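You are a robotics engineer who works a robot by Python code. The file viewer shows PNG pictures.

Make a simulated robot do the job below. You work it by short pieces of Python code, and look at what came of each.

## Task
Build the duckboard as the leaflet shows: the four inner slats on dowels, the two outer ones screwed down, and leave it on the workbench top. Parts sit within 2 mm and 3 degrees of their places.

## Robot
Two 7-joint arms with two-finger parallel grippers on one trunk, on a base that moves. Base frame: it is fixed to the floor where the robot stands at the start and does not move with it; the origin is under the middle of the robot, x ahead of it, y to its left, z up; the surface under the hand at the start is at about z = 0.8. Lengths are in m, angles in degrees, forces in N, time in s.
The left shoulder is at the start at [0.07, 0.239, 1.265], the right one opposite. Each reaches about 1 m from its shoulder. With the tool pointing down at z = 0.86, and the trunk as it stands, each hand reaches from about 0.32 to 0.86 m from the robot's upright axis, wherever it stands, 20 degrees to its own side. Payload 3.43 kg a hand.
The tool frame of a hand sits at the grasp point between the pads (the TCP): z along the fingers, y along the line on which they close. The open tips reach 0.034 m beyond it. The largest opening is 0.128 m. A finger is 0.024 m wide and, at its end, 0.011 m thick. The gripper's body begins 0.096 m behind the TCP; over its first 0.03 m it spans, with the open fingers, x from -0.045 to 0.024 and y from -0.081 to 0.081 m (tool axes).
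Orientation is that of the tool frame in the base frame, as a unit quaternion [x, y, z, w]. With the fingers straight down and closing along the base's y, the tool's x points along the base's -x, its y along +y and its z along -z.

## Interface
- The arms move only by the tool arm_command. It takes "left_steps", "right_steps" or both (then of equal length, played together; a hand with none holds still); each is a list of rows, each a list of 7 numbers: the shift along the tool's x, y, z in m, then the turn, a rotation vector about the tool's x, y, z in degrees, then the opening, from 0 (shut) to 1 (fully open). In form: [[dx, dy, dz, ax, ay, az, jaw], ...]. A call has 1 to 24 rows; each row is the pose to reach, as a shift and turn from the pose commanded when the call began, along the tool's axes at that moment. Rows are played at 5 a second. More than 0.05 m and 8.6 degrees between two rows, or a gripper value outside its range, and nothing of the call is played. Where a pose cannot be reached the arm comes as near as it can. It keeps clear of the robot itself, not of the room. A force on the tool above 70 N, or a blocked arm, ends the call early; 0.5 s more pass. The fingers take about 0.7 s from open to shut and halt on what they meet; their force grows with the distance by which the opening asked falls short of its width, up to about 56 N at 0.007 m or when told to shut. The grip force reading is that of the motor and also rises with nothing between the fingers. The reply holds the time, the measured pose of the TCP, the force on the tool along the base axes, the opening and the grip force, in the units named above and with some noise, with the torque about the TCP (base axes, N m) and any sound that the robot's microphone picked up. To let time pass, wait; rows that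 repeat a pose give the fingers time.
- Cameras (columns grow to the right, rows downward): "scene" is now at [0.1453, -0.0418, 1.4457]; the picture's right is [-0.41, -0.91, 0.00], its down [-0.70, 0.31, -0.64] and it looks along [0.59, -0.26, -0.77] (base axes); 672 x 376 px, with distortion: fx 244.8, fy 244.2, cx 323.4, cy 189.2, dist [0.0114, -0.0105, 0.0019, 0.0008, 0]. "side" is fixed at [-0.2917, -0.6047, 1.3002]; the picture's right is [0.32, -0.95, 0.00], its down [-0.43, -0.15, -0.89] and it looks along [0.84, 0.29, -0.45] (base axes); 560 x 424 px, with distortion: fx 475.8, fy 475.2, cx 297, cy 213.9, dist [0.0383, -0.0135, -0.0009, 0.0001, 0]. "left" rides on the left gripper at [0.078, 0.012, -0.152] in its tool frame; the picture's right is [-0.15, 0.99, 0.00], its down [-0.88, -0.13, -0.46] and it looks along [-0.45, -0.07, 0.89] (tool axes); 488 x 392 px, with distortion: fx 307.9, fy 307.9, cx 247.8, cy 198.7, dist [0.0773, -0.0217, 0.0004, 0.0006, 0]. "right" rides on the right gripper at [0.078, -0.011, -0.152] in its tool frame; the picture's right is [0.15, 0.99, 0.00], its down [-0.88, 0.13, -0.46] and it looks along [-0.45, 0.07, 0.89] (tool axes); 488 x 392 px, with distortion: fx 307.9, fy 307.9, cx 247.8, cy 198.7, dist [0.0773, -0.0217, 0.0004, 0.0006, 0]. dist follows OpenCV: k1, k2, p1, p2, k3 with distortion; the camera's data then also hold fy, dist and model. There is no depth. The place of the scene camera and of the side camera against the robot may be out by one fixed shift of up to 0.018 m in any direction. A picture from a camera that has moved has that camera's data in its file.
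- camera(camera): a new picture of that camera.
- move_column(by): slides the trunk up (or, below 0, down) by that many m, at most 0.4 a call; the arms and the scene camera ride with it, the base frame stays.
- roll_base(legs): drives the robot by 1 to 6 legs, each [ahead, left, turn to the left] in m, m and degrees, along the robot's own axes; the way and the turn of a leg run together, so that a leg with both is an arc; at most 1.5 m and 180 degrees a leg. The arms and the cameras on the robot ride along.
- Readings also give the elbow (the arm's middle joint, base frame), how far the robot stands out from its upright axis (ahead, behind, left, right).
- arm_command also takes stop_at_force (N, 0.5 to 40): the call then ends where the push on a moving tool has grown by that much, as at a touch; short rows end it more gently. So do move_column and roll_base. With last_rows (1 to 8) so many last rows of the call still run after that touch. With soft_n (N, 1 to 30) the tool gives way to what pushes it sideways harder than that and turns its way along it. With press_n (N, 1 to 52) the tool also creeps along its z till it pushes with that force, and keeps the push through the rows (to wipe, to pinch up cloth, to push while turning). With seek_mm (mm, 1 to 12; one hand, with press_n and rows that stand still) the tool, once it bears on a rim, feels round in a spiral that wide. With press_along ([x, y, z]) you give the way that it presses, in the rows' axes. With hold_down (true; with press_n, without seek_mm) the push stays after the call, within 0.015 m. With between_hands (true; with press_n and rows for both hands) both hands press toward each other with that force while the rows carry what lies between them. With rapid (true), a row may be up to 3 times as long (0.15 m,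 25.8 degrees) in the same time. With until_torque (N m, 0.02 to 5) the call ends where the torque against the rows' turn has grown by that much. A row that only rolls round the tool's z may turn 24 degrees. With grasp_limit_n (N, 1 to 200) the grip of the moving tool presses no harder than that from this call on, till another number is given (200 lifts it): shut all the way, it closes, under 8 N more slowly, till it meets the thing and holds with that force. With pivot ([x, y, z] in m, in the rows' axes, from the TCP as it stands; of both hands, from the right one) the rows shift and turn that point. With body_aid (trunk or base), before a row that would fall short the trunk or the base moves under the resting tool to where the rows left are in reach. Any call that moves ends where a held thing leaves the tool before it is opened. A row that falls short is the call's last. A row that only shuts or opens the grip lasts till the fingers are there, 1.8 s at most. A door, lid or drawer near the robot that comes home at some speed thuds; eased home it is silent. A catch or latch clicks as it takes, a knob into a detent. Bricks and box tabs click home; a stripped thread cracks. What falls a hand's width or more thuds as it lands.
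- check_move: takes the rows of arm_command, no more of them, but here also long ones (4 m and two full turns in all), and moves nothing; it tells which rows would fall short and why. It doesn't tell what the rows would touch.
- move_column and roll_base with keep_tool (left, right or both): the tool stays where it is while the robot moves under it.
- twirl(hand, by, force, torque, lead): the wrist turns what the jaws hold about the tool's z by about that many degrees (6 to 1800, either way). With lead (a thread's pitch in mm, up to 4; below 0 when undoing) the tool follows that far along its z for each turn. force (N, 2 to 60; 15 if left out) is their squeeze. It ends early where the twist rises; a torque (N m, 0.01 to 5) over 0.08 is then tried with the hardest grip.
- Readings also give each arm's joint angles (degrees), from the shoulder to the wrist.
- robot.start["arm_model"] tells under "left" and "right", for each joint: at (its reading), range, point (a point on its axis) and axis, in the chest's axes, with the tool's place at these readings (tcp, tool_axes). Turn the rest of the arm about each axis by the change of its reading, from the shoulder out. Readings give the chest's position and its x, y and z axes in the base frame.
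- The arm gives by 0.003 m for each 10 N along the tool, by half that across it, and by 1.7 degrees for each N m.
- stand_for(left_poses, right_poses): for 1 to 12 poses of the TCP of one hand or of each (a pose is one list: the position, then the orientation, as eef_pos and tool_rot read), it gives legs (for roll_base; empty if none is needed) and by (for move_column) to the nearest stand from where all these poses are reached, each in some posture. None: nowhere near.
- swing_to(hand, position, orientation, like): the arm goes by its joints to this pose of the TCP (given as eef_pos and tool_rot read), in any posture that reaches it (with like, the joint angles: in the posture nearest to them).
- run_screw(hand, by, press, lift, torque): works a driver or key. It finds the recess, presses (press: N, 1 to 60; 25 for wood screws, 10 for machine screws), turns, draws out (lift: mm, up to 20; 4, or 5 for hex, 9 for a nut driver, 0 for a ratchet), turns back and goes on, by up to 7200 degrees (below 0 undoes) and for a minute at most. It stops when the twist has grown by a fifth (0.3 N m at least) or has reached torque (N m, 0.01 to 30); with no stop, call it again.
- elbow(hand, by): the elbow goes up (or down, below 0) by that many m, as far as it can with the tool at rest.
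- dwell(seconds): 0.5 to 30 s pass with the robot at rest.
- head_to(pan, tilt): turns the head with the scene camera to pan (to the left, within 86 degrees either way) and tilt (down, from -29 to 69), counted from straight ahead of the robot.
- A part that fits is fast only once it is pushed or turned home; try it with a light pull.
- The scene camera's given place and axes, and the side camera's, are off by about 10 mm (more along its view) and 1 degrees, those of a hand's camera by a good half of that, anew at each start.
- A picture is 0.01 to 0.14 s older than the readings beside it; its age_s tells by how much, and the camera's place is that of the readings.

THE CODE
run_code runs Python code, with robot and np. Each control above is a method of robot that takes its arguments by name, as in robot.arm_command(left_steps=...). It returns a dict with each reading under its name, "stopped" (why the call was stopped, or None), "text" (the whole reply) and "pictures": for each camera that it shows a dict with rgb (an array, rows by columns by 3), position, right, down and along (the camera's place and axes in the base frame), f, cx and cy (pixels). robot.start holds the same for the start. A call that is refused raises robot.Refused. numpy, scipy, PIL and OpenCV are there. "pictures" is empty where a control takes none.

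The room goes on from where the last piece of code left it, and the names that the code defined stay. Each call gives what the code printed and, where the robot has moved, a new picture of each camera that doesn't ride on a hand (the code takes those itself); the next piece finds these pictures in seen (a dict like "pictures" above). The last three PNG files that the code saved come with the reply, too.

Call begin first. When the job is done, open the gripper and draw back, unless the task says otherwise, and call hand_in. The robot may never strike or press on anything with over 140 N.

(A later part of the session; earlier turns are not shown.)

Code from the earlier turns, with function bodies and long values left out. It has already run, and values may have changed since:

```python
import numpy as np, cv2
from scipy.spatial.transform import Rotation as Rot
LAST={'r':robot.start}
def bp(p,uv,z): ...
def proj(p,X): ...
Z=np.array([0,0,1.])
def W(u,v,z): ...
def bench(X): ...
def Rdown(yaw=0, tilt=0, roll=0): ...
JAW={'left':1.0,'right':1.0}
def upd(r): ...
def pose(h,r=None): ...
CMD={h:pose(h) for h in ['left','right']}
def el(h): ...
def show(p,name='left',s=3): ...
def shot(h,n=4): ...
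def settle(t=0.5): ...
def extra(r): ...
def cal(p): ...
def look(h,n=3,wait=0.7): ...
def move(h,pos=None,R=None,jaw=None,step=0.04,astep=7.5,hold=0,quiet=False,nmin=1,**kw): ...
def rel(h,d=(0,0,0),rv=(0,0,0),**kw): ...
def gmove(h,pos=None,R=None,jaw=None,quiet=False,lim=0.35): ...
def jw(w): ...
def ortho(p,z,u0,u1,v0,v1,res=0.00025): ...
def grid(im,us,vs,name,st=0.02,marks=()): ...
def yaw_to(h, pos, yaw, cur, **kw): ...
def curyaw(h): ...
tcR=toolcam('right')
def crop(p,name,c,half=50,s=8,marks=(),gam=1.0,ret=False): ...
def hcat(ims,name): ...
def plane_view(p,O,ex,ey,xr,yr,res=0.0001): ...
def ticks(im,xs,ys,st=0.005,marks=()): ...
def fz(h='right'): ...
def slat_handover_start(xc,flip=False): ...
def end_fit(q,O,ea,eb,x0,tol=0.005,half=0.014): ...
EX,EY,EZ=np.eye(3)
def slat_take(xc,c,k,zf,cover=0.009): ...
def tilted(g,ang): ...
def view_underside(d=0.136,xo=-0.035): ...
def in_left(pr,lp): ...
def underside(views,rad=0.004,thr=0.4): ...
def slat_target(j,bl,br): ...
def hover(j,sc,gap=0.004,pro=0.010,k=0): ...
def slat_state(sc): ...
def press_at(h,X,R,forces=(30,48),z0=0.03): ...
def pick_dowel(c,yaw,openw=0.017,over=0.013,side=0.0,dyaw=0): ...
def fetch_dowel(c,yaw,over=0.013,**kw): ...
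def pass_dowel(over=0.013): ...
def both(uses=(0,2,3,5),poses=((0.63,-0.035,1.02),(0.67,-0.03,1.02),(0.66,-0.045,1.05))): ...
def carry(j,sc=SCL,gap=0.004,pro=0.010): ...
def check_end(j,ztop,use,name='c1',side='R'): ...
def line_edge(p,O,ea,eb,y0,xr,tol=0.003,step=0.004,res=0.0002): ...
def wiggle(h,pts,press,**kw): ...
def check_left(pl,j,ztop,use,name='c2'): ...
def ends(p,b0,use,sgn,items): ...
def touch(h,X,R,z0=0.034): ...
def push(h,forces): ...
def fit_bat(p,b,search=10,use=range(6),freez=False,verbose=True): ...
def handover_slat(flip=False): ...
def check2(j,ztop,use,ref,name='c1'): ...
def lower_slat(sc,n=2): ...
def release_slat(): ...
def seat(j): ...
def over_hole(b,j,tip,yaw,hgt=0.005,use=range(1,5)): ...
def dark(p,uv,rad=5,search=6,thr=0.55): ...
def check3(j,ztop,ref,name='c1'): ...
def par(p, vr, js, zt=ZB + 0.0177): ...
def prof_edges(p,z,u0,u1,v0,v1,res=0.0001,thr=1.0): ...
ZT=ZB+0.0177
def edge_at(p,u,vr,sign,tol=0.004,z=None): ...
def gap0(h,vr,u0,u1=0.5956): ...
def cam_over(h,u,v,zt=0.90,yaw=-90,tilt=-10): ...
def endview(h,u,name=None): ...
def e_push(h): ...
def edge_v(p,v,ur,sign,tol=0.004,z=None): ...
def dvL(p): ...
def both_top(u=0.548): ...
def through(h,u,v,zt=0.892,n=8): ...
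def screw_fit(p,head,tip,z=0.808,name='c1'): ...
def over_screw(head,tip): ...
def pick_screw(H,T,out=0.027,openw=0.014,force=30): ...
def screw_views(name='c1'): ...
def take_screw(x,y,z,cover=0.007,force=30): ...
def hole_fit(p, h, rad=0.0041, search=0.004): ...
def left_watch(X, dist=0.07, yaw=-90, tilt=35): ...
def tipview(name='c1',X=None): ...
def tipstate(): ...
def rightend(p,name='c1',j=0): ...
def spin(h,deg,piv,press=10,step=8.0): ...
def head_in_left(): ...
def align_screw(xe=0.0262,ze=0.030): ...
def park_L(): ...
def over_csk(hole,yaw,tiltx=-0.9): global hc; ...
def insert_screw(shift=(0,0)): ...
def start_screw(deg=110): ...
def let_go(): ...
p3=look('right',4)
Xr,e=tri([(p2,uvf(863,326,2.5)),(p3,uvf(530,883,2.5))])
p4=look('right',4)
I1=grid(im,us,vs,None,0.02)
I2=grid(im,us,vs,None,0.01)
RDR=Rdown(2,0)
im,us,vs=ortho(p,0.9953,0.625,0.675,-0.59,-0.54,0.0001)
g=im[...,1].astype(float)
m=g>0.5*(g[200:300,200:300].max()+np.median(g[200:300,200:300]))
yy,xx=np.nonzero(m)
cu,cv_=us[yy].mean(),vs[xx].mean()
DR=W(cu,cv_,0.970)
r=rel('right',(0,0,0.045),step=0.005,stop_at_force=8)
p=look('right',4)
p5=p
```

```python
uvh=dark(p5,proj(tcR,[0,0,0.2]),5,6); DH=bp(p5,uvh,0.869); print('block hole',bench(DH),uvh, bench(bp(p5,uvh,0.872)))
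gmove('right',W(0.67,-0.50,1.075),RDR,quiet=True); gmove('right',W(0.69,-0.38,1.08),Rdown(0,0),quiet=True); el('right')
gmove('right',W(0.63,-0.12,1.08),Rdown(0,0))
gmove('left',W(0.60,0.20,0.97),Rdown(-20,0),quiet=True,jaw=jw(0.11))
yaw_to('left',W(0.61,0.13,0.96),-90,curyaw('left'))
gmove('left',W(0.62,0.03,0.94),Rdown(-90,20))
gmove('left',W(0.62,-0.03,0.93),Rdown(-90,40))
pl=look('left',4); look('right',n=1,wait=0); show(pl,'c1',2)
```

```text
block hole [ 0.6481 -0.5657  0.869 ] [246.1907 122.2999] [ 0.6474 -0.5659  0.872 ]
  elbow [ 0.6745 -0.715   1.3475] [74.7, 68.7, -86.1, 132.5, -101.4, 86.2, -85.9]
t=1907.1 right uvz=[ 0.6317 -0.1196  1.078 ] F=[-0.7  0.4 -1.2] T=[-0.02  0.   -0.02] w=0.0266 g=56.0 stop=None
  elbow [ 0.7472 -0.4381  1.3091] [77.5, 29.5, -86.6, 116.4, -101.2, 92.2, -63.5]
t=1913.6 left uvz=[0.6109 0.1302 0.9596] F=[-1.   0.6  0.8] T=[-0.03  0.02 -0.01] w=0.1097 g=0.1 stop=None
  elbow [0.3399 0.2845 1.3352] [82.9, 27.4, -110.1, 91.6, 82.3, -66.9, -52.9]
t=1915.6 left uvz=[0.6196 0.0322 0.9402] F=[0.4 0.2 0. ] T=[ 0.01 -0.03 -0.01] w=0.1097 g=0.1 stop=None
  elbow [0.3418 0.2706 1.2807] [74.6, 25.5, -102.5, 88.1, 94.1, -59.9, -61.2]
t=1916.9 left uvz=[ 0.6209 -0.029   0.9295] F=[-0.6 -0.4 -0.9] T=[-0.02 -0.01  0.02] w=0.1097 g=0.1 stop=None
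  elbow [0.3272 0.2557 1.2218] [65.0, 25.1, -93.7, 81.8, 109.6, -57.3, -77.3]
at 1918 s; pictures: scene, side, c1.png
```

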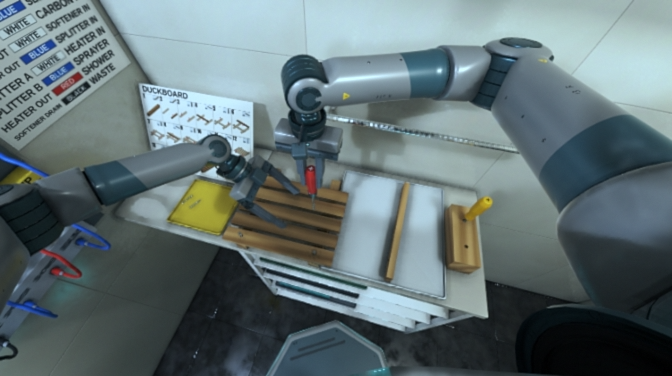

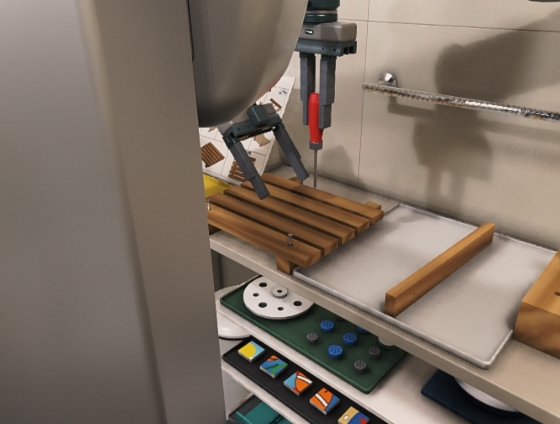

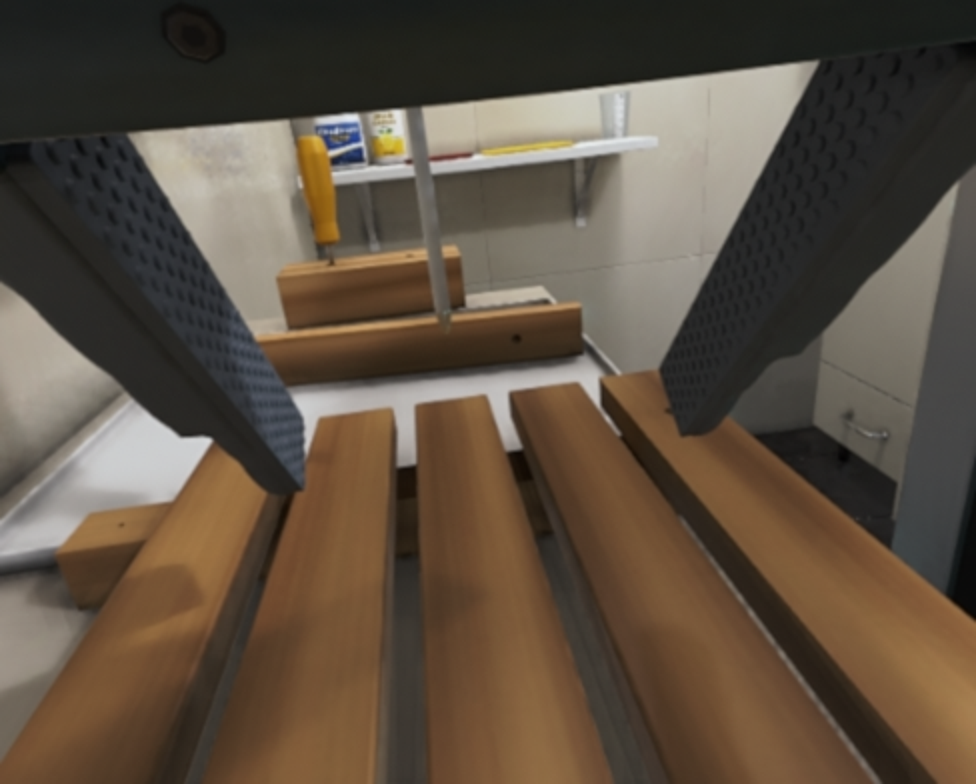

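```python
def roll(h,deg,**kw):
    t,R=CMD[h]; n=int(np.ceil(abs(deg)/20)); rows=[[0,0,0,0,0,float(deg*i/n),JAW[h]] for i in range(1,n+1)]
    r=upd(robot.arm_command(**{h+'_steps':rows},**kw)); CMD[h]=(t,R*Rot.from_rotvec([0,0,deg],degrees=True)); return r
def shaft_view(zr=(0.10,0.185)):
    pl=look('left',4); pr=look('right',wait=0); t,R=CMD['right']; az=R.apply(EZ); d=t-pl['position']; d-=az*(d@az); d/=np.linalg.norm(d); ex=np.cross(az,d)
    im,xs,ys=plane_view(pl,t,ex,az,(-0.012,0.012),zr,0.0001); return im,xs,ys,R.inv().apply(ex),pl,(t,R)
SV=[]
for k_ in range(4):
    SV.append(shaft_view()); print(bench(SV[-1][5][0]),SV[-1][3].round(3))
    if k_<3: roll('right',[90,90,-270][k_])
roll('right',90); el('right')
hcat([ticks(*s[:3]) for s in SV],'c1')
```

```text
[ 0.632  -0.1197  1.0784] [ 1.     0.011 -0.   ]
[ 0.6294 -0.1191  1.0789] [ 0.028 -1.     0.   ]
[ 0.6295 -0.1186  1.0792] [-1.    -0.027 -0.   ]
[ 0.6297 -0.1196  1.0791] [-0.02  1.   -0.  ]
  elbow [ 0.7491 -0.4367  1.3329] [80.2, 29.4, -91.3, 116.0, -100.2, 88.3, -63.1]
at 1928 s; pictures: scene, side, c1.png
```

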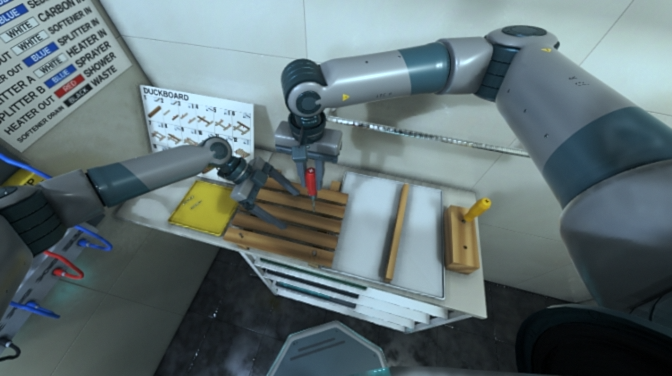

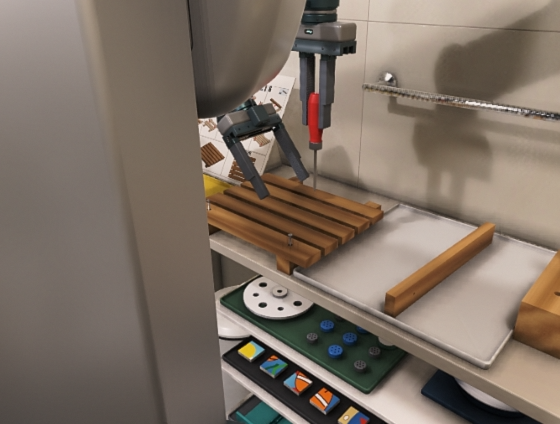

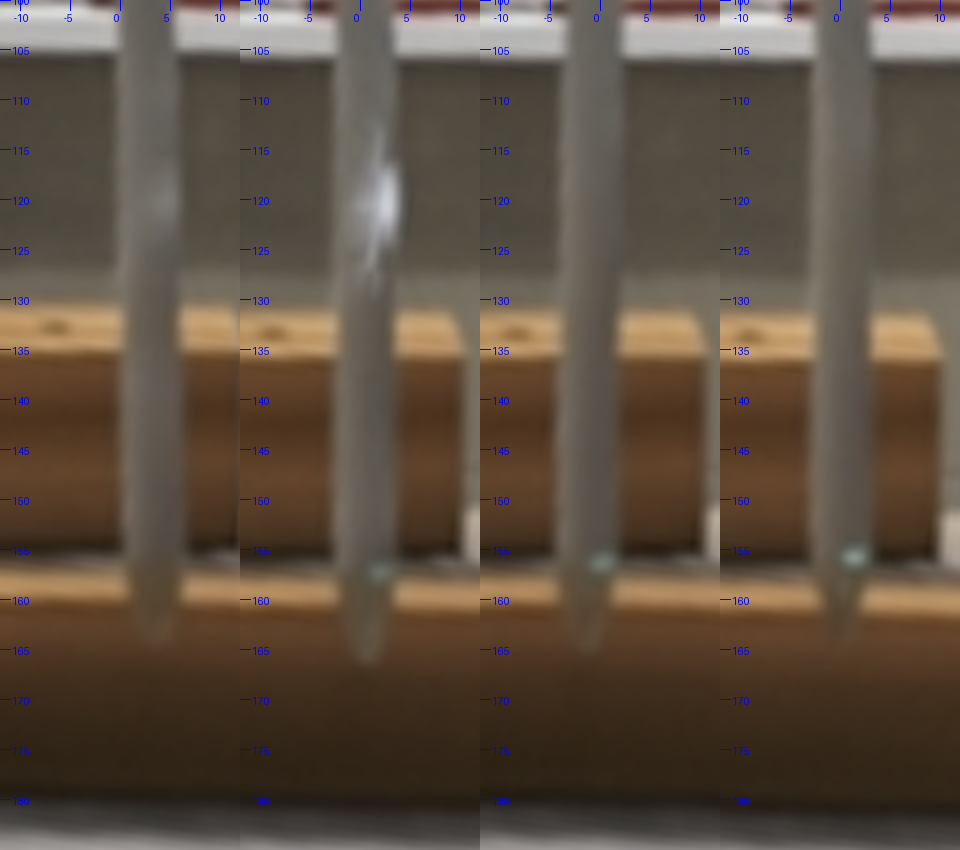

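```python
DT=np.array([0.00235,-0.00025,0.1653])
def drv(yaw): return Rdown(yaw,0)*Rot.from_rotvec([0,-0.5,0],degrees=True)
def head_view(p,X,z,name=None,half=0.012):
    b=bench(X); im,us,vs=ortho(p,z,b[0]-half,b[0]+half,b[1]-half,b[1]+half,0.00006); im=(255*(im/255.)**0.7).astype(np.uint8); return grid(im,us,vs,name,0.005,[b])
gmove('left',W(0.62,0.03,0.94),Rdown(-90,30),quiet=True)
SH=W(0.5215,-0.1503,0.872); R=drv(0); print(bench(R.apply(DT)))
gmove('right',SH+Z*0.035+W(0.012,0,0)-R.apply(DT),R,quiet=True)
gmove('right',SH+Z*0.015+W(0.012,0,0)-R.apply(DT),R)
pr=look('right',6); I1=head_view(pr,SH,0.872)
RL=Rdown(-118,35); FT=W(0.602,-0.01,ZT)
gmove('left',FT+Z*0.02-RL.apply([0.012,0,0.034]),RL,jaw=jw(0.046))
pl=look('left',4); show(pl,'c2',2); hcat([I1,crop(pl,None,proj(pl,SH),30,8,[proj(pl,SH)],ret=True)[0]],'c1')
```

```text
[-0.0009 -0.0002 -0.1653]
t=1931.1 right uvz=[ 0.535  -0.15    1.0519] F=[ 0.6 -0.5 -0.7] T=[-0.02  0.    0.  ] w=0.0266 g=55.7 stop=None
  elbow [ 0.7415 -0.4145  1.2985] [75.6, 26.1, -94.5, 130.0, -107.6, 90.5, -45.9]
t=1934.1 left uvz=[ 0.6069 -0.0007  0.9051] F=[-0.1  0.3 -0.3] T=[ 0.02 -0.01  0.03] w=0.0553 g=0.6 stop=None
  elbow [0.3665 0.219  1.2258] [66.2, 17.4, -96.1, 67.9, 109.1, -75.2, -104.2]
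at 1935 s; pictures: scene, side, c2.png, c1.png
```

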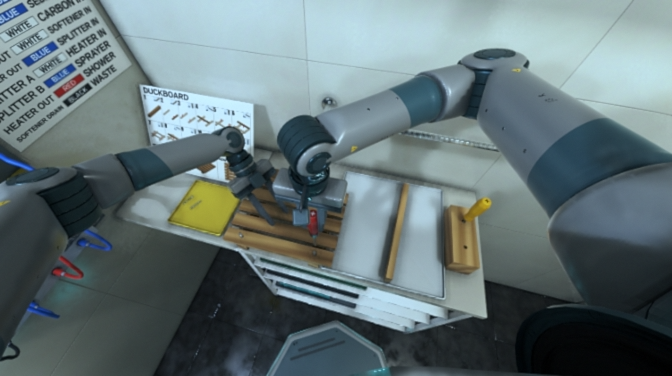

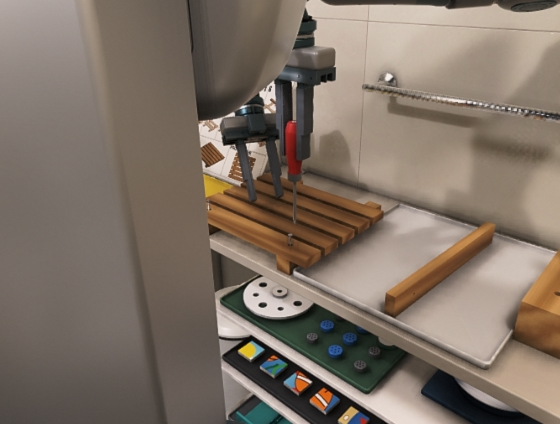

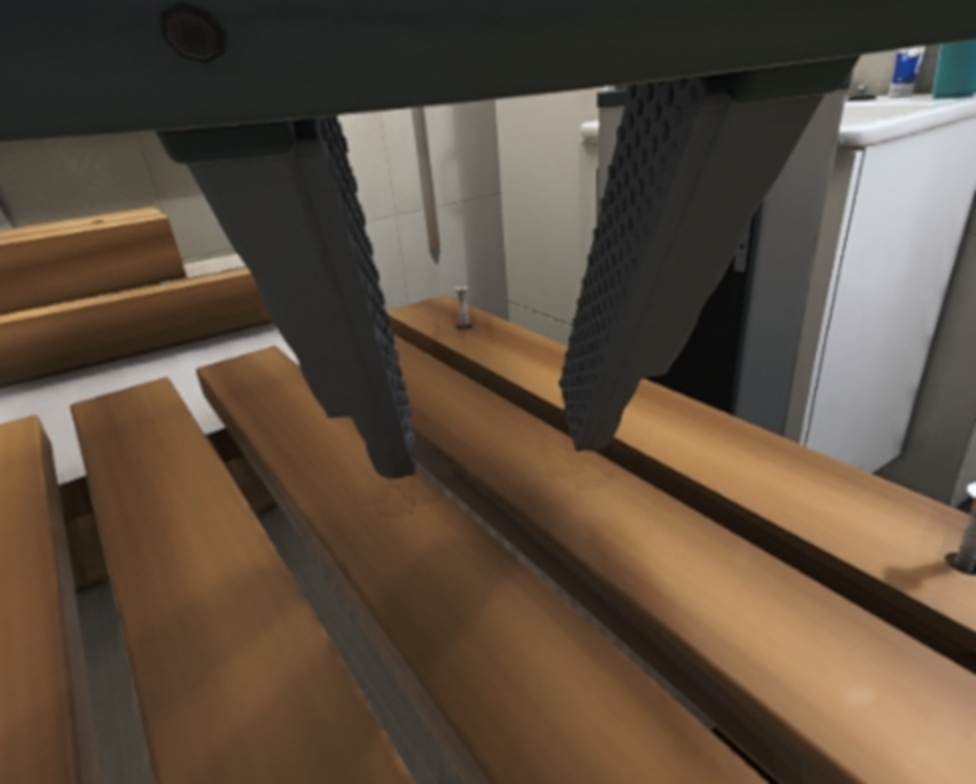

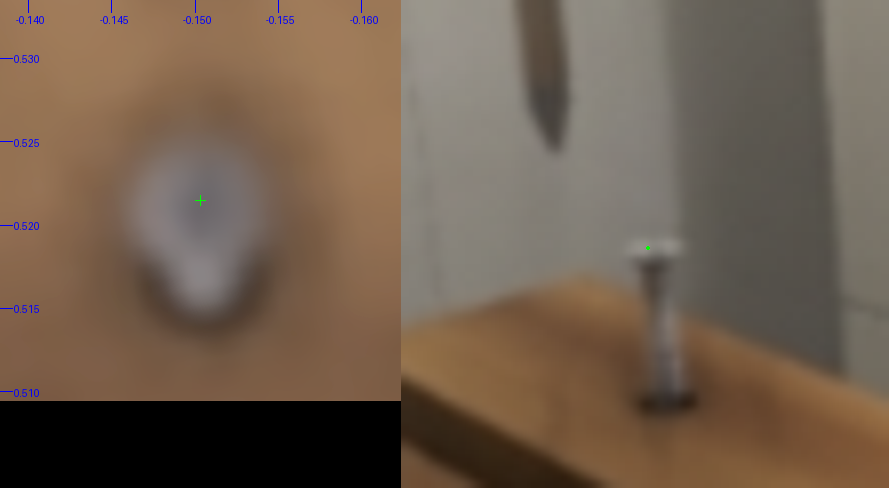

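```python
def hold_board(f=25):
    r=rel('left',(0,0,-0.028),step=0.002,stop_at_force=4); assert r['stopped']
    a=CMD['left'][1].inv().apply(-Z)
    r=move('left',hold=9,press_n=f,press_along=[float(x) for x in a],hold_down=True); print(extra(r))
def aim_view(name='c1',X=None):
    X=SH if X is None else X
    settle(0.5); pl=cal(shot('left',4)); pr=cal(shot('right',4)); d=X-pl['position']; d[2]=0; d/=np.linalg.norm(d); ex=np.cross(-Z,d)
    im,xs,ys=plane_view(pl,np.r_[X[:2],ZT],ex,-Z,(-0.015,0.015),(-0.05,0.008),0.0001); print('picture right is',bench(ex).round(2))
    t,Rr=pose('right'); tp=t+Rr.apply(DT); print('tip',bench(tp).round(4),'over slat %.4f'%(tp[2]-ZT),'L',fz('left')[0],'R',fz('right'))
    hcat([ticks(im,xs,ys),head_view(pr,X,X[2],half=0.016)],name); return pl,pr
SH=W(0.5212,-0.1501,0.872)
hold_board()
move('right',SH+Z*0.015-R.apply(DT),R,step=0.006,quiet=True); move('right',SH+Z*0.006-R.apply(DT),R,step=0.004,quiet=True)
pl,pr=aim_view()
```

```text
t=1938.0 left uvz=[ 0.6055 -0.0009  0.8852] F=[0.1 0.1 0.3] T=[-0.02 -0.01 -0.01] w=0.0462 g=0.3 stop=stopped in row 14 (left hand): the force on the tool changed by as much as was asked; the commanded pose now lies on the row's line, as far along as the tool got
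t=1940.1 left uvz=[ 0.6056 -0.0007  0.8848] F=[-3.2  1.1 24.7] T=[-0.13  0.27 -0.06] w=0.0460 g=0.0 stop=None
left joints allow a turn about the tool's z of: [60.0, -300.0] | stops so far: 1
picture right is [-0.85  0.52  0.  ]
tip [ 0.5204 -0.1489  0.8778] over slat 0.0278 L [-3.3  1.2 23.9] R (array([-0.5,  0.6, -1.1]), array([-0.04,  0.01,  0.  ]))
at 1943 s; pictures: scene, side, c1.png
```

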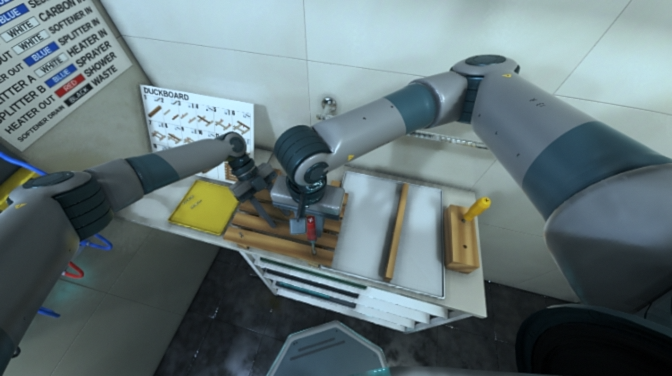

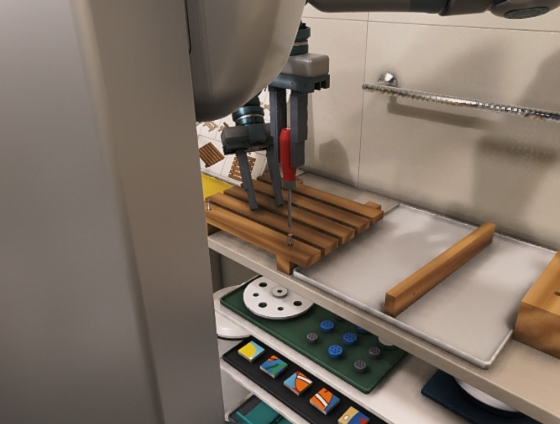

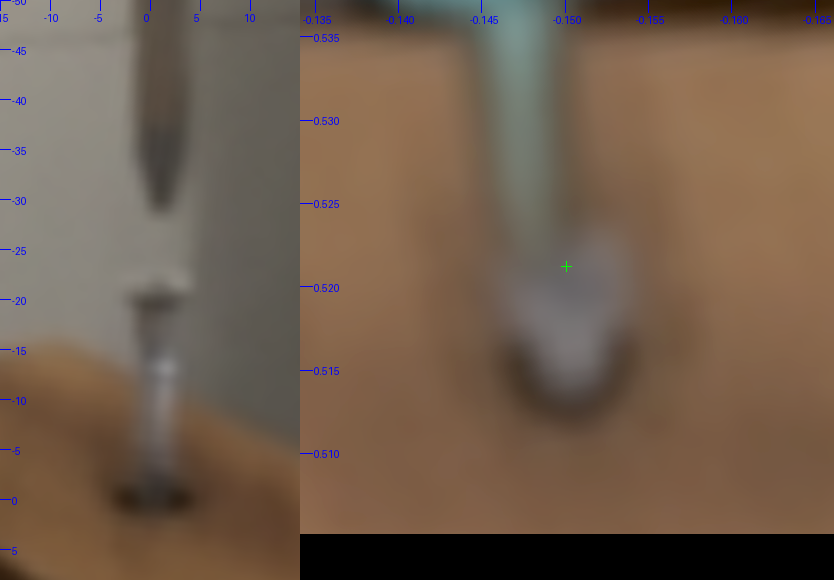

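```python
rel('right',(-0.0005,-0.0016,-0.001),quiet=True,hold=2); pl,pr=aim_view('c2')
r=upd(robot.run_screw(hand='right',by=720,press=25,lift=0)); print(r['text']); CMD['right']=pose('right')
pl,pr=aim_view('c1')
```

```text
picture right is [-0.85  0.52  0.  ]
tip [ 0.5206 -0.1523  0.8777] over slat 0.0277 L [-3.4  1.2 23.5] R (array([ 0.9, -0.6, -0.7]), array([-0.  , -0.04, -0.03]))
clock: 1989.2
left_eef_pos: [0.5616, -0.2336, 0.8838]
left_tool_rot: [0.896, 0.324, -0.287, 0.103]
left_wrist_force: [-1.7, 2.2, 24.0]
left_still pressing with: 25
left_wrist_torque: [-0.05, 0.28, 0.02]
left_width: 0.046
left_gripper_force: 0.1
left_joint angles: [64.7, 15.6, -96.6, 63.1, 109.7, -75.1, -107.7]
left_elbow: [0.4274, 0.0467, 1.214]
right_eef_pos: [0.4237, -0.339, 1.0293]
right_tool_rot: [0.99, 0.138, -0.002, 0.0]
right_wrist_force: [0.3, 0.8, 6.6]
right_wrist_torque: [0.08, -0.1, 0.02]
right_width: 0.0266
right_gripper_force: 55.5
right_joint angles: [50.0, 22.5, -69.8, 129.4, -118.5, 113.9, 85.7]
right_elbow: [0.4577, -0.6503, 1.1457]
trunk travel left (down, up): [-0.879, 0.061]
robot x, y, heading: [0.0222, -0.3273, 7.6]
stands out: [0.73, 0.299, 0.403, 0.451]
chest position: [0.0244, -0.3312, 1.3982]
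chest axes: [[0.9913, 0.1313, -0.0017], [-0.1313, 0.9913, -0.0002], [0.0016, 0.0004, 1.0]]
head pan, tilt: [-15.1, 55.9]
stops so far: 1
turned: 718.0
picture right is [-0.85  0.53  0.  ]
tip [ 0.522  -0.1505  0.864 ] over slat 0.0140 L [-2.8  0.7 25.1] R (array([0.3, 0.6, 5.4]), array([ 0.1 , -0.01,  0.  ]))
at 1990 s; pictures: scene, side, c2.png, c1.png
```

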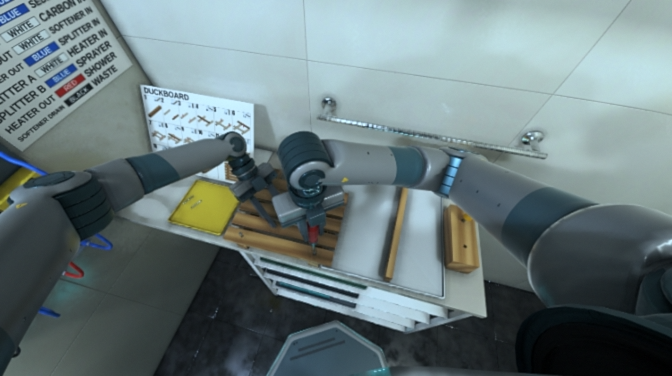

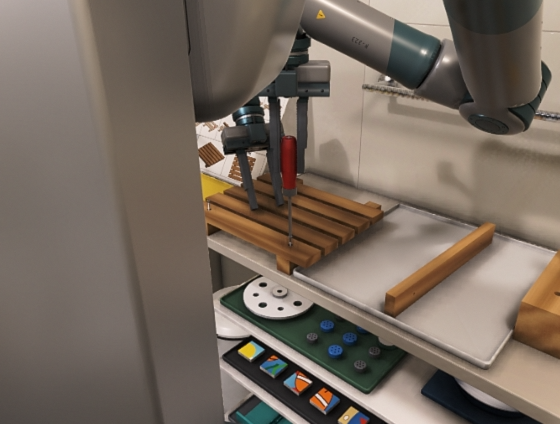

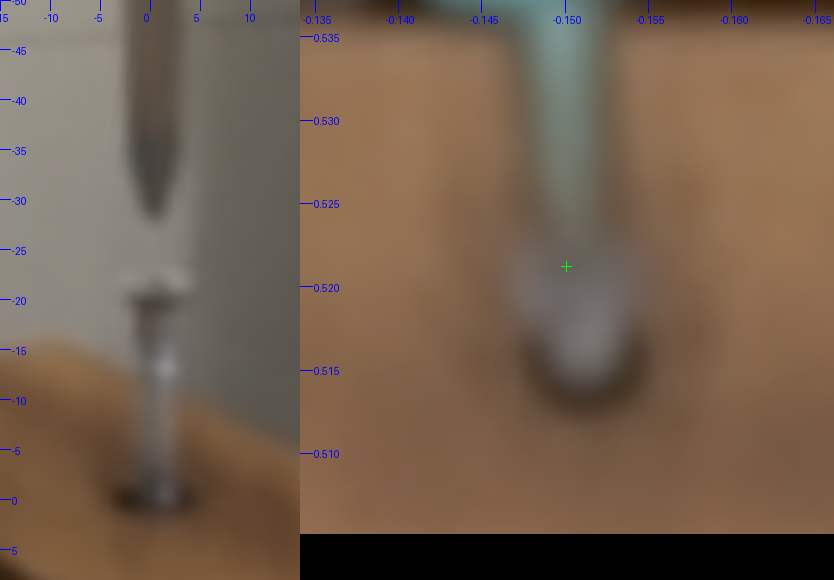

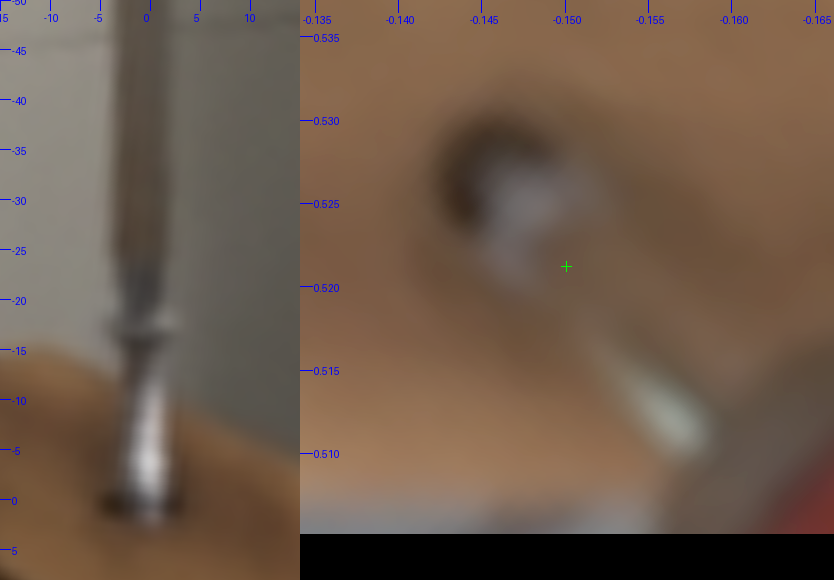

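```python
def drive(by,**kw):
    t0=LAST['r']['clock']; r=upd(robot.run_screw(hand='right',by=by,press=25,lift=0,**kw)); CMD['right']=pose('right')
    L=r['text'].split('\n'); i=[k for k,l in enumerate(L) if l.startswith('stops so far')][0]
    t,Rr=pose('right'); tp=t+Rr.apply(DT)
    print('%.0f s'%(r['clock']-t0),L[i+1:],r['stopped'],'tip',bench(tp).round(4),'over slat %.4f'%(tp[2]-ZT),'lean %.1f'%np.degrees(np.arccos(-Rr.apply(EZ)[2])),'w',r['right_width'],'L',r['left_wrist_force']); el('right'); return r
r=drive(2400); pl,pr=aim_view('c1')
```

```text
46 s ['turned: 948.0'] None tip [ 0.5213 -0.1511  0.8607] over slat 0.0107 lean 0.3 w 0.0266 L [-1.9, 0.7, 25.3]
  elbow [ 0.6606 -0.4296  1.1296] [47.3, 21.7, -67.5, 129.2, -120.5, 116.1, 67.9]
picture right is [-0.85  0.53  0.  ]
tip [ 0.521  -0.1511  0.8607] over slat 0.0107 L [-2.5 -0.  25.7] R (array([-0.1,  0.3,  5.2]), array([ 0.06, -0.04,  0.01]))
at 2037 s; pictures: scene, side, c1.png
```

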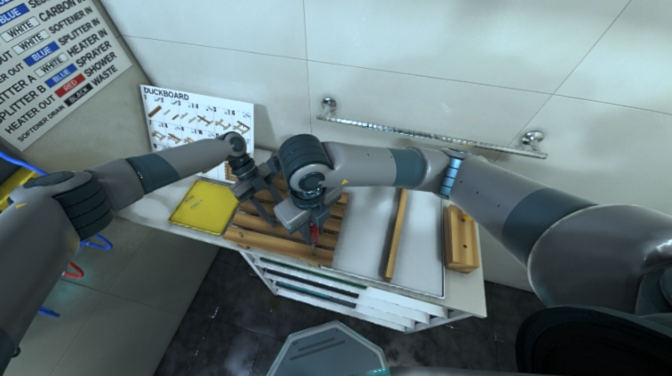

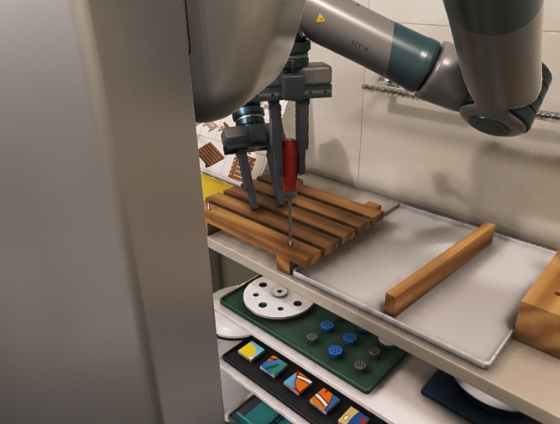

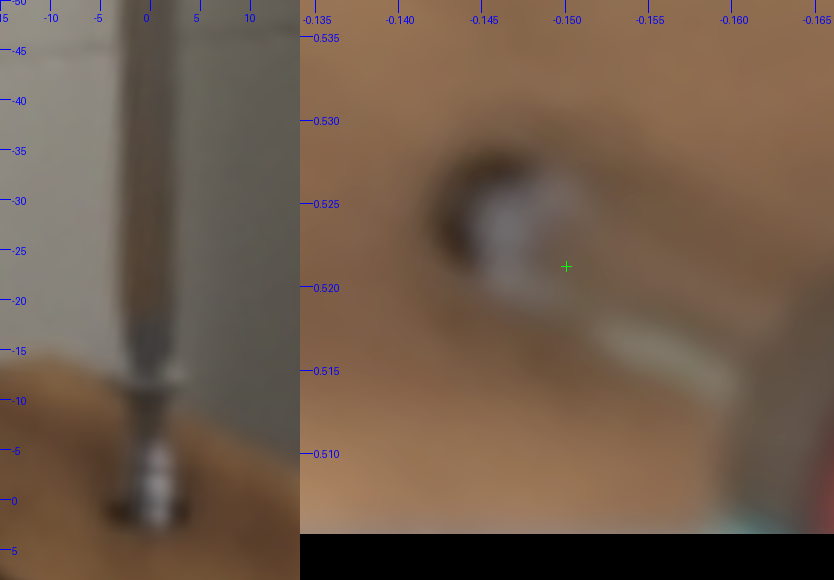

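```python
for i in range(2):
    r=drive(1000)
    if r['stopped'] or not r['text'].rstrip().split('\n')[-1].startswith('turned'): print(r['text'][-400:]); break
pl,pr=aim_view('c1')
```

```text
53 s ['turned: 997.0'] None tip [ 0.5225 -0.1505  0.8561] over slat 0.0061 lean 1.3 w 0.0266 L [-1.6, 1.9, 24.8]
  elbow [ 0.7111 -0.4268  1.215 ] [62.6, 25.1, -85.9, 129.5, -115.4, 100.1, -42.3]
43 s ['turned: 997.0'] None tip [ 0.5208 -0.1521  0.8511] over slat 0.0011 lean 0.9 w 0.0266 L [-1.6, 0.8, 25.7]
  elbow [ 0.69   -0.4272  1.1773] [55.5, 24.1, -78.4, 128.5, -117.5, 106.8, 40.0]
picture right is [-0.85  0.53  0.  ]
tip [ 0.5209 -0.1522  0.8511] over slat 0.0011 L [-1.4  0.1 25.1] R (array([0.3, 1.1, 2.6]), array([0.11, 0.07, 0.  ]))
at 2133 s; pictures: scene, side, c1.png
```

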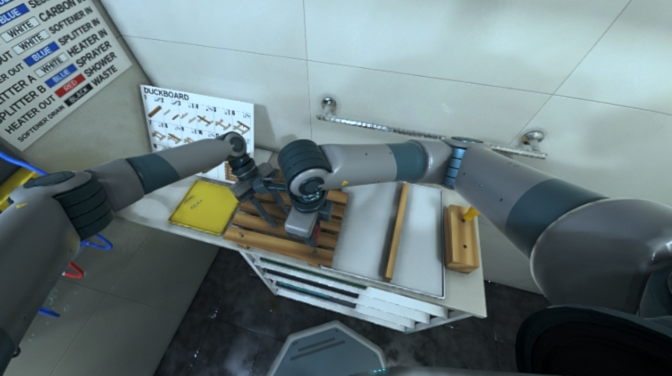

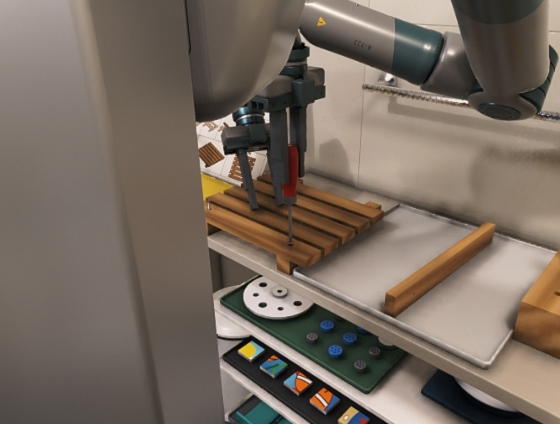

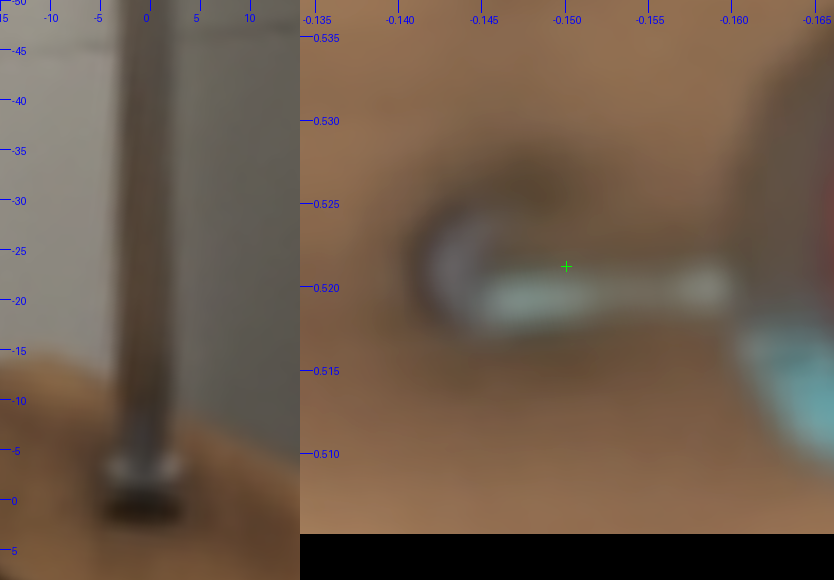

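```python
r=drive(1100); pl,pr=aim_view('c1',W(0.5212,-0.1501,ZT))
```

```text
47 s ['turned: 935.0'] None tip [ 0.5224 -0.151   0.8452] over slat -0.0048 lean 1.6 w 0.0266 L [-1.6, 0.9, 26.7]
  elbow [ 0.6807 -0.4313  1.1567] [52.1, 23.0, -75.4, 128.0, -119.9, 110.3, 17.8]
picture right is [-0.85  0.53  0.  ]
tip [ 0.5221 -0.1511  0.8447] over slat -0.0053 L [-1.2  0.2 24.5] R (array([-1.4, -2.3, 13. ]), array([-0.38,  0.13,  0.57]))
at 2180 s; pictures: scene, side, c1.png
```

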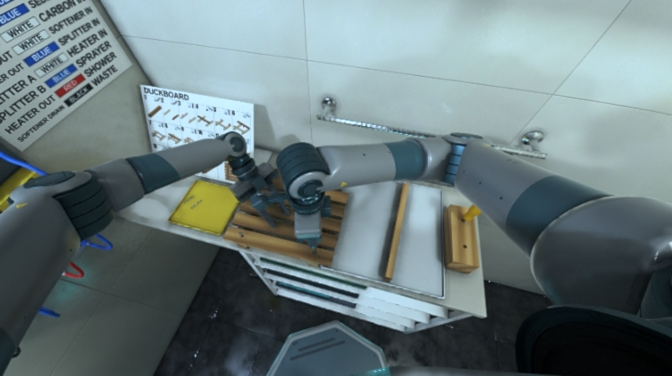

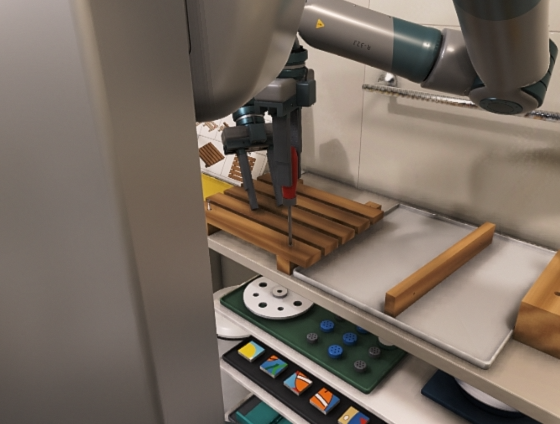

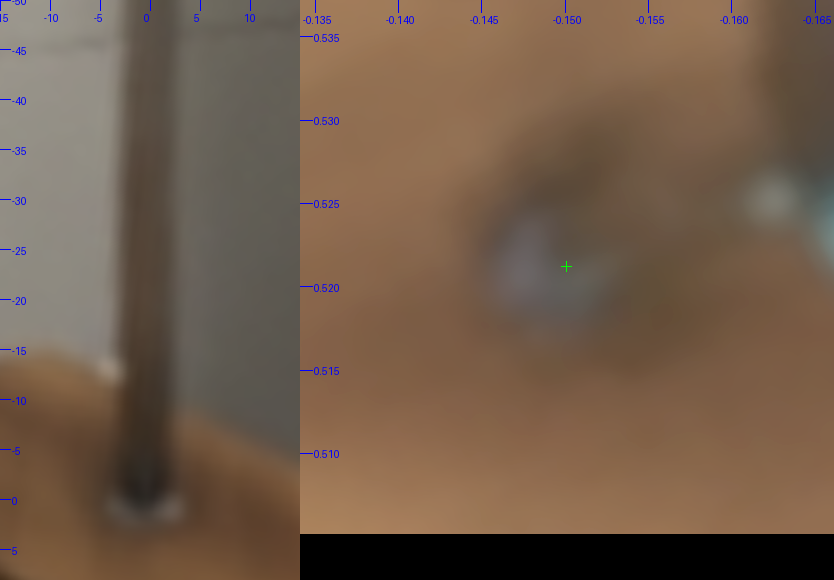

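```python
print(r['text']); print({k:v for k,v in r.items() if k not in('text','pictures') and not k.startswith('left') and not k.startswith('right_')})
```

```text
clock: 2179.5
left_eef_pos: [0.5622, -0.2342, 0.8843]
left_tool_rot: [0.896, 0.323, -0.286, 0.103]
left_wrist_force: [-1.6, 0.9, 26.7]
left_still pressing with: 25
left_wrist_torque: [-0.1, 0.26, -0.1]
left_width: 0.0459
left_gripper_force: 0.0
left_joint angles: [64.7, 15.6, -96.6, 63.1, 109.7, -75.0, -107.8]
left_elbow: [0.4236, 0.0494, 1.2154]
right_eef_pos: [0.4235, -0.337, 1.0105]
right_tool_rot: [0.736, 0.676, -0.004, 0.013]
right_wrist_force: [0.0, 0.9, -0.7]
right_wrist_torque: [0.0, -0.02, -0.05]
right_width: 0.0266
right_gripper_force: 56.0
right_joint angles: [52.1, 23.0, -75.4, 128.0, -119.9, 110.3, 17.8]
right_elbow: [0.465, -0.6582, 1.1567]
trunk travel left (down, up): [-0.879, 0.061]
robot x, y, heading: [0.0222, -0.3273, 7.6]
stands out: [0.73, 0.299, 0.402, 0.451]
chest position: [0.0247, -0.3313, 1.3983]
chest axes: [[0.9913, 0.1313, -0.0018], [-0.1313, 0.9913, 0.0], [0.0018, 0.0003, 1.0]]
head pan, tilt: [-15.1, 55.9]
stops so far: 1
turned: 935.0
{'stopped': None, 'clock': 2179.5, 'trunk travel left (down, up)': [-0.879, 0.061], 'robot x, y, heading': [0.0222, -0.3273, 7.6], 'stands out': [0.73, 0.299, 0.402, 0.451], 'chest position': [0.0247, -0.3313, 1.3983], 'chest axes': [[0.9913, 0.1313, -0.0018], [-0.1313, 0.9913, 0.0], [0.0018, 0.0003, 1.0]], 'head pan, tilt': [-15.1, 55.9], 'stops so far': 1, 'turned': 935.0}
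at 2180 s; pictures: none, as the robot has not moved
```

```python
def step_turn(deg,press=25):
    h='right'; t,R=CMD[h]; piv=t+R.apply(DT); ax=R.apply(DT-np.array([0.0004,0,0])); ax/=np.linalg.norm(ax); n=int(np.ceil(abs(deg)/5)); rows=[]
    for i in range(1,n+1):
        Q=Rot.from_rotvec(ax*deg*i/n,degrees=True); t1=piv+Q.apply(t-piv); R1=Q*R
        rows.append(list(map(float,np.r_[R.inv().apply(t1-t),(R.inv()*R1).as_rotvec(degrees=True),JAW[h]])))
    rows+=[rows[-1]]*3
    r=upd(robot.arm_command(right_steps=rows,press_n=press)); t2,R2=pose(h); got=np.degrees((R2*R.inv()).as_rotvec()@ax); CMD[h]=(t2,R2)
    print('asked %.0f got %.1f'%(deg,got),'F',np.round(r['right_wrist_force'],1),'T',r['right_wrist_torque'],'tip z %.4f'%((t2+R2.apply(DT))[2]-ZT),'w',r['right_width'],'j7',r['right_joint angles'][6],r['stopped'],[l for l in r['text'].split('\n') if 'sound' in l or 'heard' in l]); return r
CMD['right']=pose('right')
for i in range(5):
    r=step_turn(15)
    if r['right_wrist_torque'][2]>0.95 or r['stopped']: break
```

```text
asked 15 got 13.7 F [-2.2 -0.7 28.5] T [-0.1, 0.0, 0.14] tip z -0.0040 w 0.0269 j7 31.3 None []
asked 15 got 15.2 F [-0.3  0.4 17.9] T [0.28, 0.01, 0.01] tip z -0.0040 w 0.0272 j7 44.3 None []
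asked 15 got 16.2 F [-0.3  1.  22.7] T [0.18, -0.08, 0.01] tip z -0.0072 w 0.0266 j7 58.8 None []
asked 15 got 15.3 F [ 0.6  1.4 23.3] T [0.19, -0.02, -0.02] tip z -0.0066 w 0.0266 j7 71.7 None []
asked 15 got 14.9 F [ 1.   0.7 22.8] T [0.05, -0.07, 0.01] tip z -0.0066 w 0.0266 j7 86.5 None []
at 2188 s; pictures: scene, side
```

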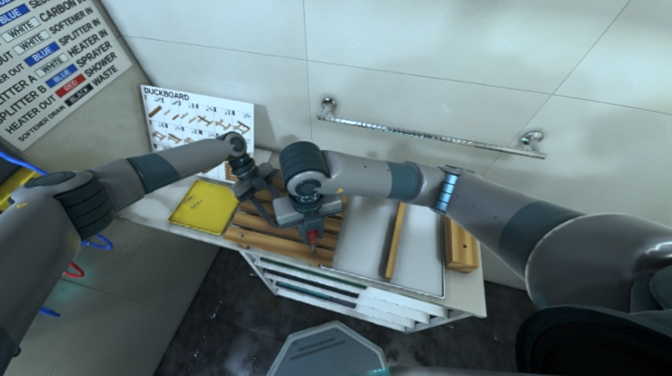

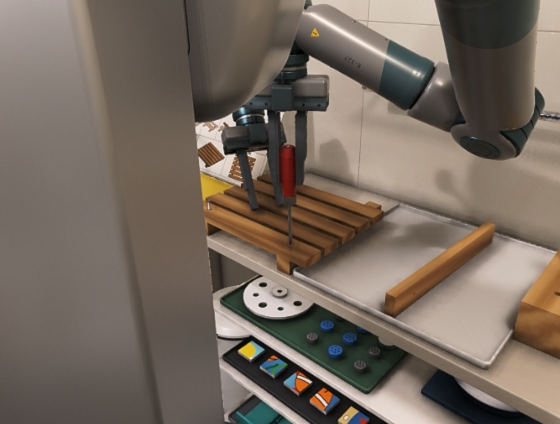

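```python
pl,pr=aim_view('c1',W(0.5212,-0.1501,ZT)); el('right')
def handle_view(pr):
    im,xs,ys=plane_view(dict(tcR,rgb=pr['rgb']),EZ*-0.0245,-EY,EX,(-0.02,0.02),(-0.02,0.02)); return ticks(im,xs,ys)
hcat([handle_view(p5),handle_view(pr)],'c2')
```

```text
picture right is [-0.85  0.53  0.  ]
tip [ 0.5217 -0.1496  0.8434] over slat -0.0066 L [-0.   0.5 24.5] R (array([-0.5, -0. , 23.2]), array([ 0.05, -0.01,  0.  ]))
  elbow [ 0.6469 -0.4299  1.1161] [44.4, 21.3, -66.7, 127.3, -124.1, 116.2, 87.0]
at 2188 s; pictures: scene, side, c1.png, c2.png
```

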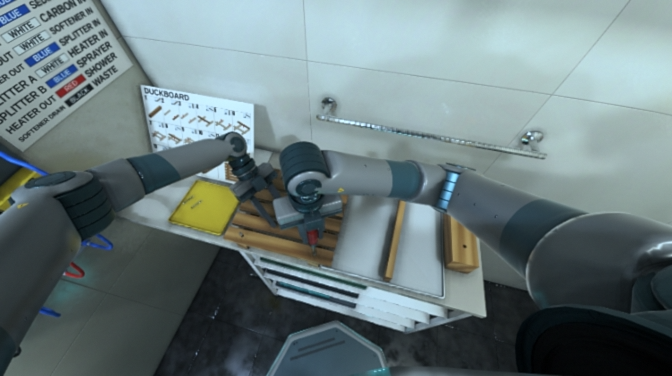

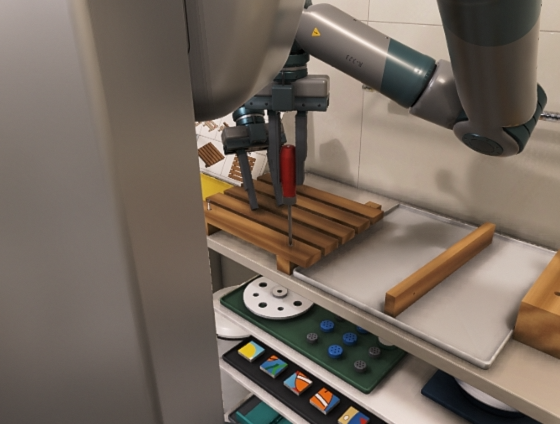

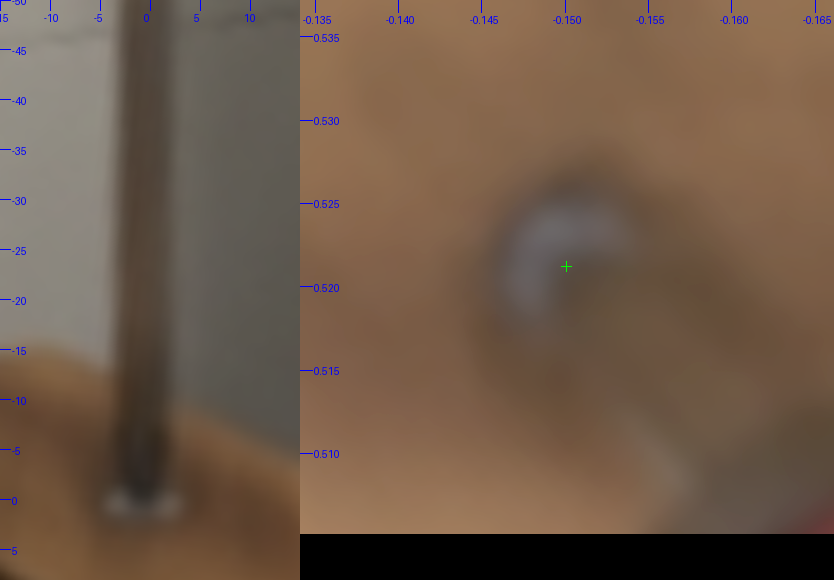

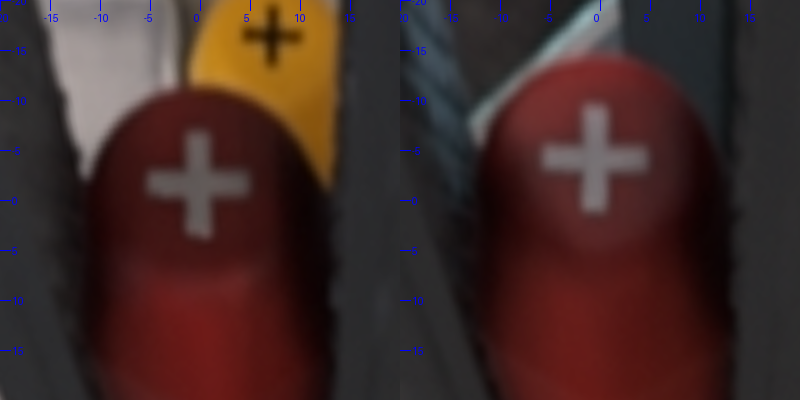

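```python
DT=np.array([0.00235,-0.00025,0.1612])
def slow_turn(deg,per=1.5,press=25,**kw):
    h='right'; CMD[h]=pose(h); t,R=CMD[h]; piv=t+R.apply(DT); ax=R.apply(DT-np.array([0.0004,0,0])); ax/=np.linalg.norm(ax); n=int(np.ceil(abs(deg)/per)); rows=[]
    for i in range(1,n+1):
        Q=Rot.from_rotvec(ax*deg*i/n,degrees=True); t1=piv+Q.apply(t-piv); R1=Q*R
        rows.append(list(map(float,np.r_[R.inv().apply(t1-t),(R.inv()*R1).as_rotvec(degrees=True),JAW[h]])))
    r=upd(robot.arm_command(right_steps=rows,press_n=press,**kw)); t2,R2=pose(h); got=np.degrees((R2*R.inv()).as_rotvec()@ax); CMD[h]=(t2,R2)
    print('asked %.0f got %.1f'%(deg,got),'F',np.round(r['right_wrist_force'],1),'T',r['right_wrist_torque'],'tip z %.4f'%((t2+R2.apply(DT))[2]-ZT),'w',r['right_width'],'j7',r['right_joint angles'][6],'|',extra(r)); return r
r=slow_turn(-130,per=8,press=12); el('right')
for i in range(3):
    r=slow_turn(35,until_torque=0.5)
    if r['stopped']: break
```

```text
asked -130 got -130.2 F [-1.1  1.4 10.4] T [0.23, 0.11, -0.02] tip z -0.0049 w 0.0266 j7 -30.4 | right joints allow a turn about the tool's z of: [210.0, -150.0] | stops so far: 1
  elbow [ 0.7157 -0.4236  1.2253] [64.1, 25.1, -90.0, 128.3, -116.2, 96.4, -30.4]
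asked 35 got 6.5 F [0.1 0.4 3.1] T [0.07, 0.03, 0.0] tip z -0.0051 w 0.0266 j7 -24.4 | right joints allow a turn about the tool's z of: [200.0, -160.0] | stops so far: 1 | stopped in row 8 (right hand): the torque grew by the amount asked; the commanded pose is now the measured one
at 2194 s; pictures: scene, side
```

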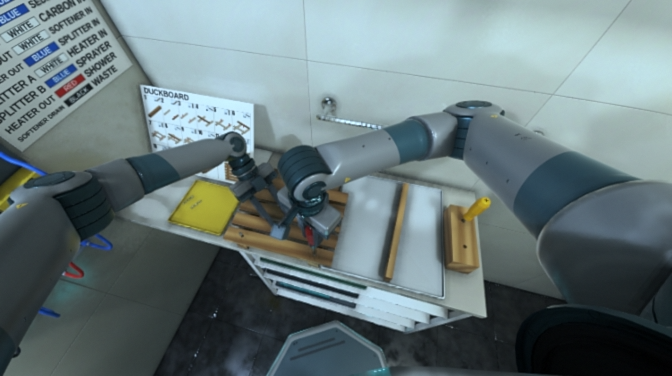

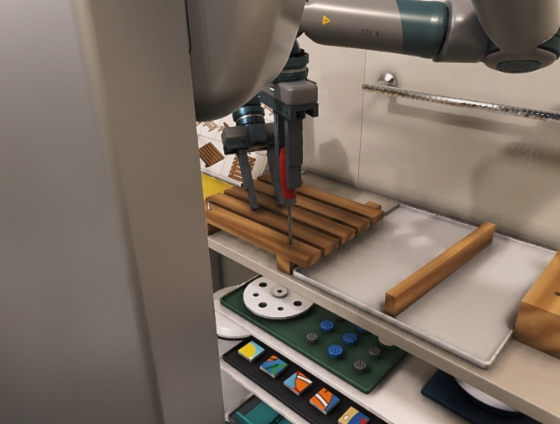

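```python
r=move('right',hold=4,press_n=25,quiet=True)
r=slow_turn(24,per=1.0,until_torque=0.8)
```

```text
asked 24 got 1.9 F [-0.3 -0.1 -1.5] T [0.09, 0.03, 0.01] tip z -0.0050 w 0.0269 j7 -22.8 | right joints allow a turn about the tool's z of: [200.0, -160.0] | stops so far: 1 | stopped in row 5 (right hand): the torque grew by the amount asked; the commanded pose is now the measured one
at 2197 s; pictures: scene, side
```

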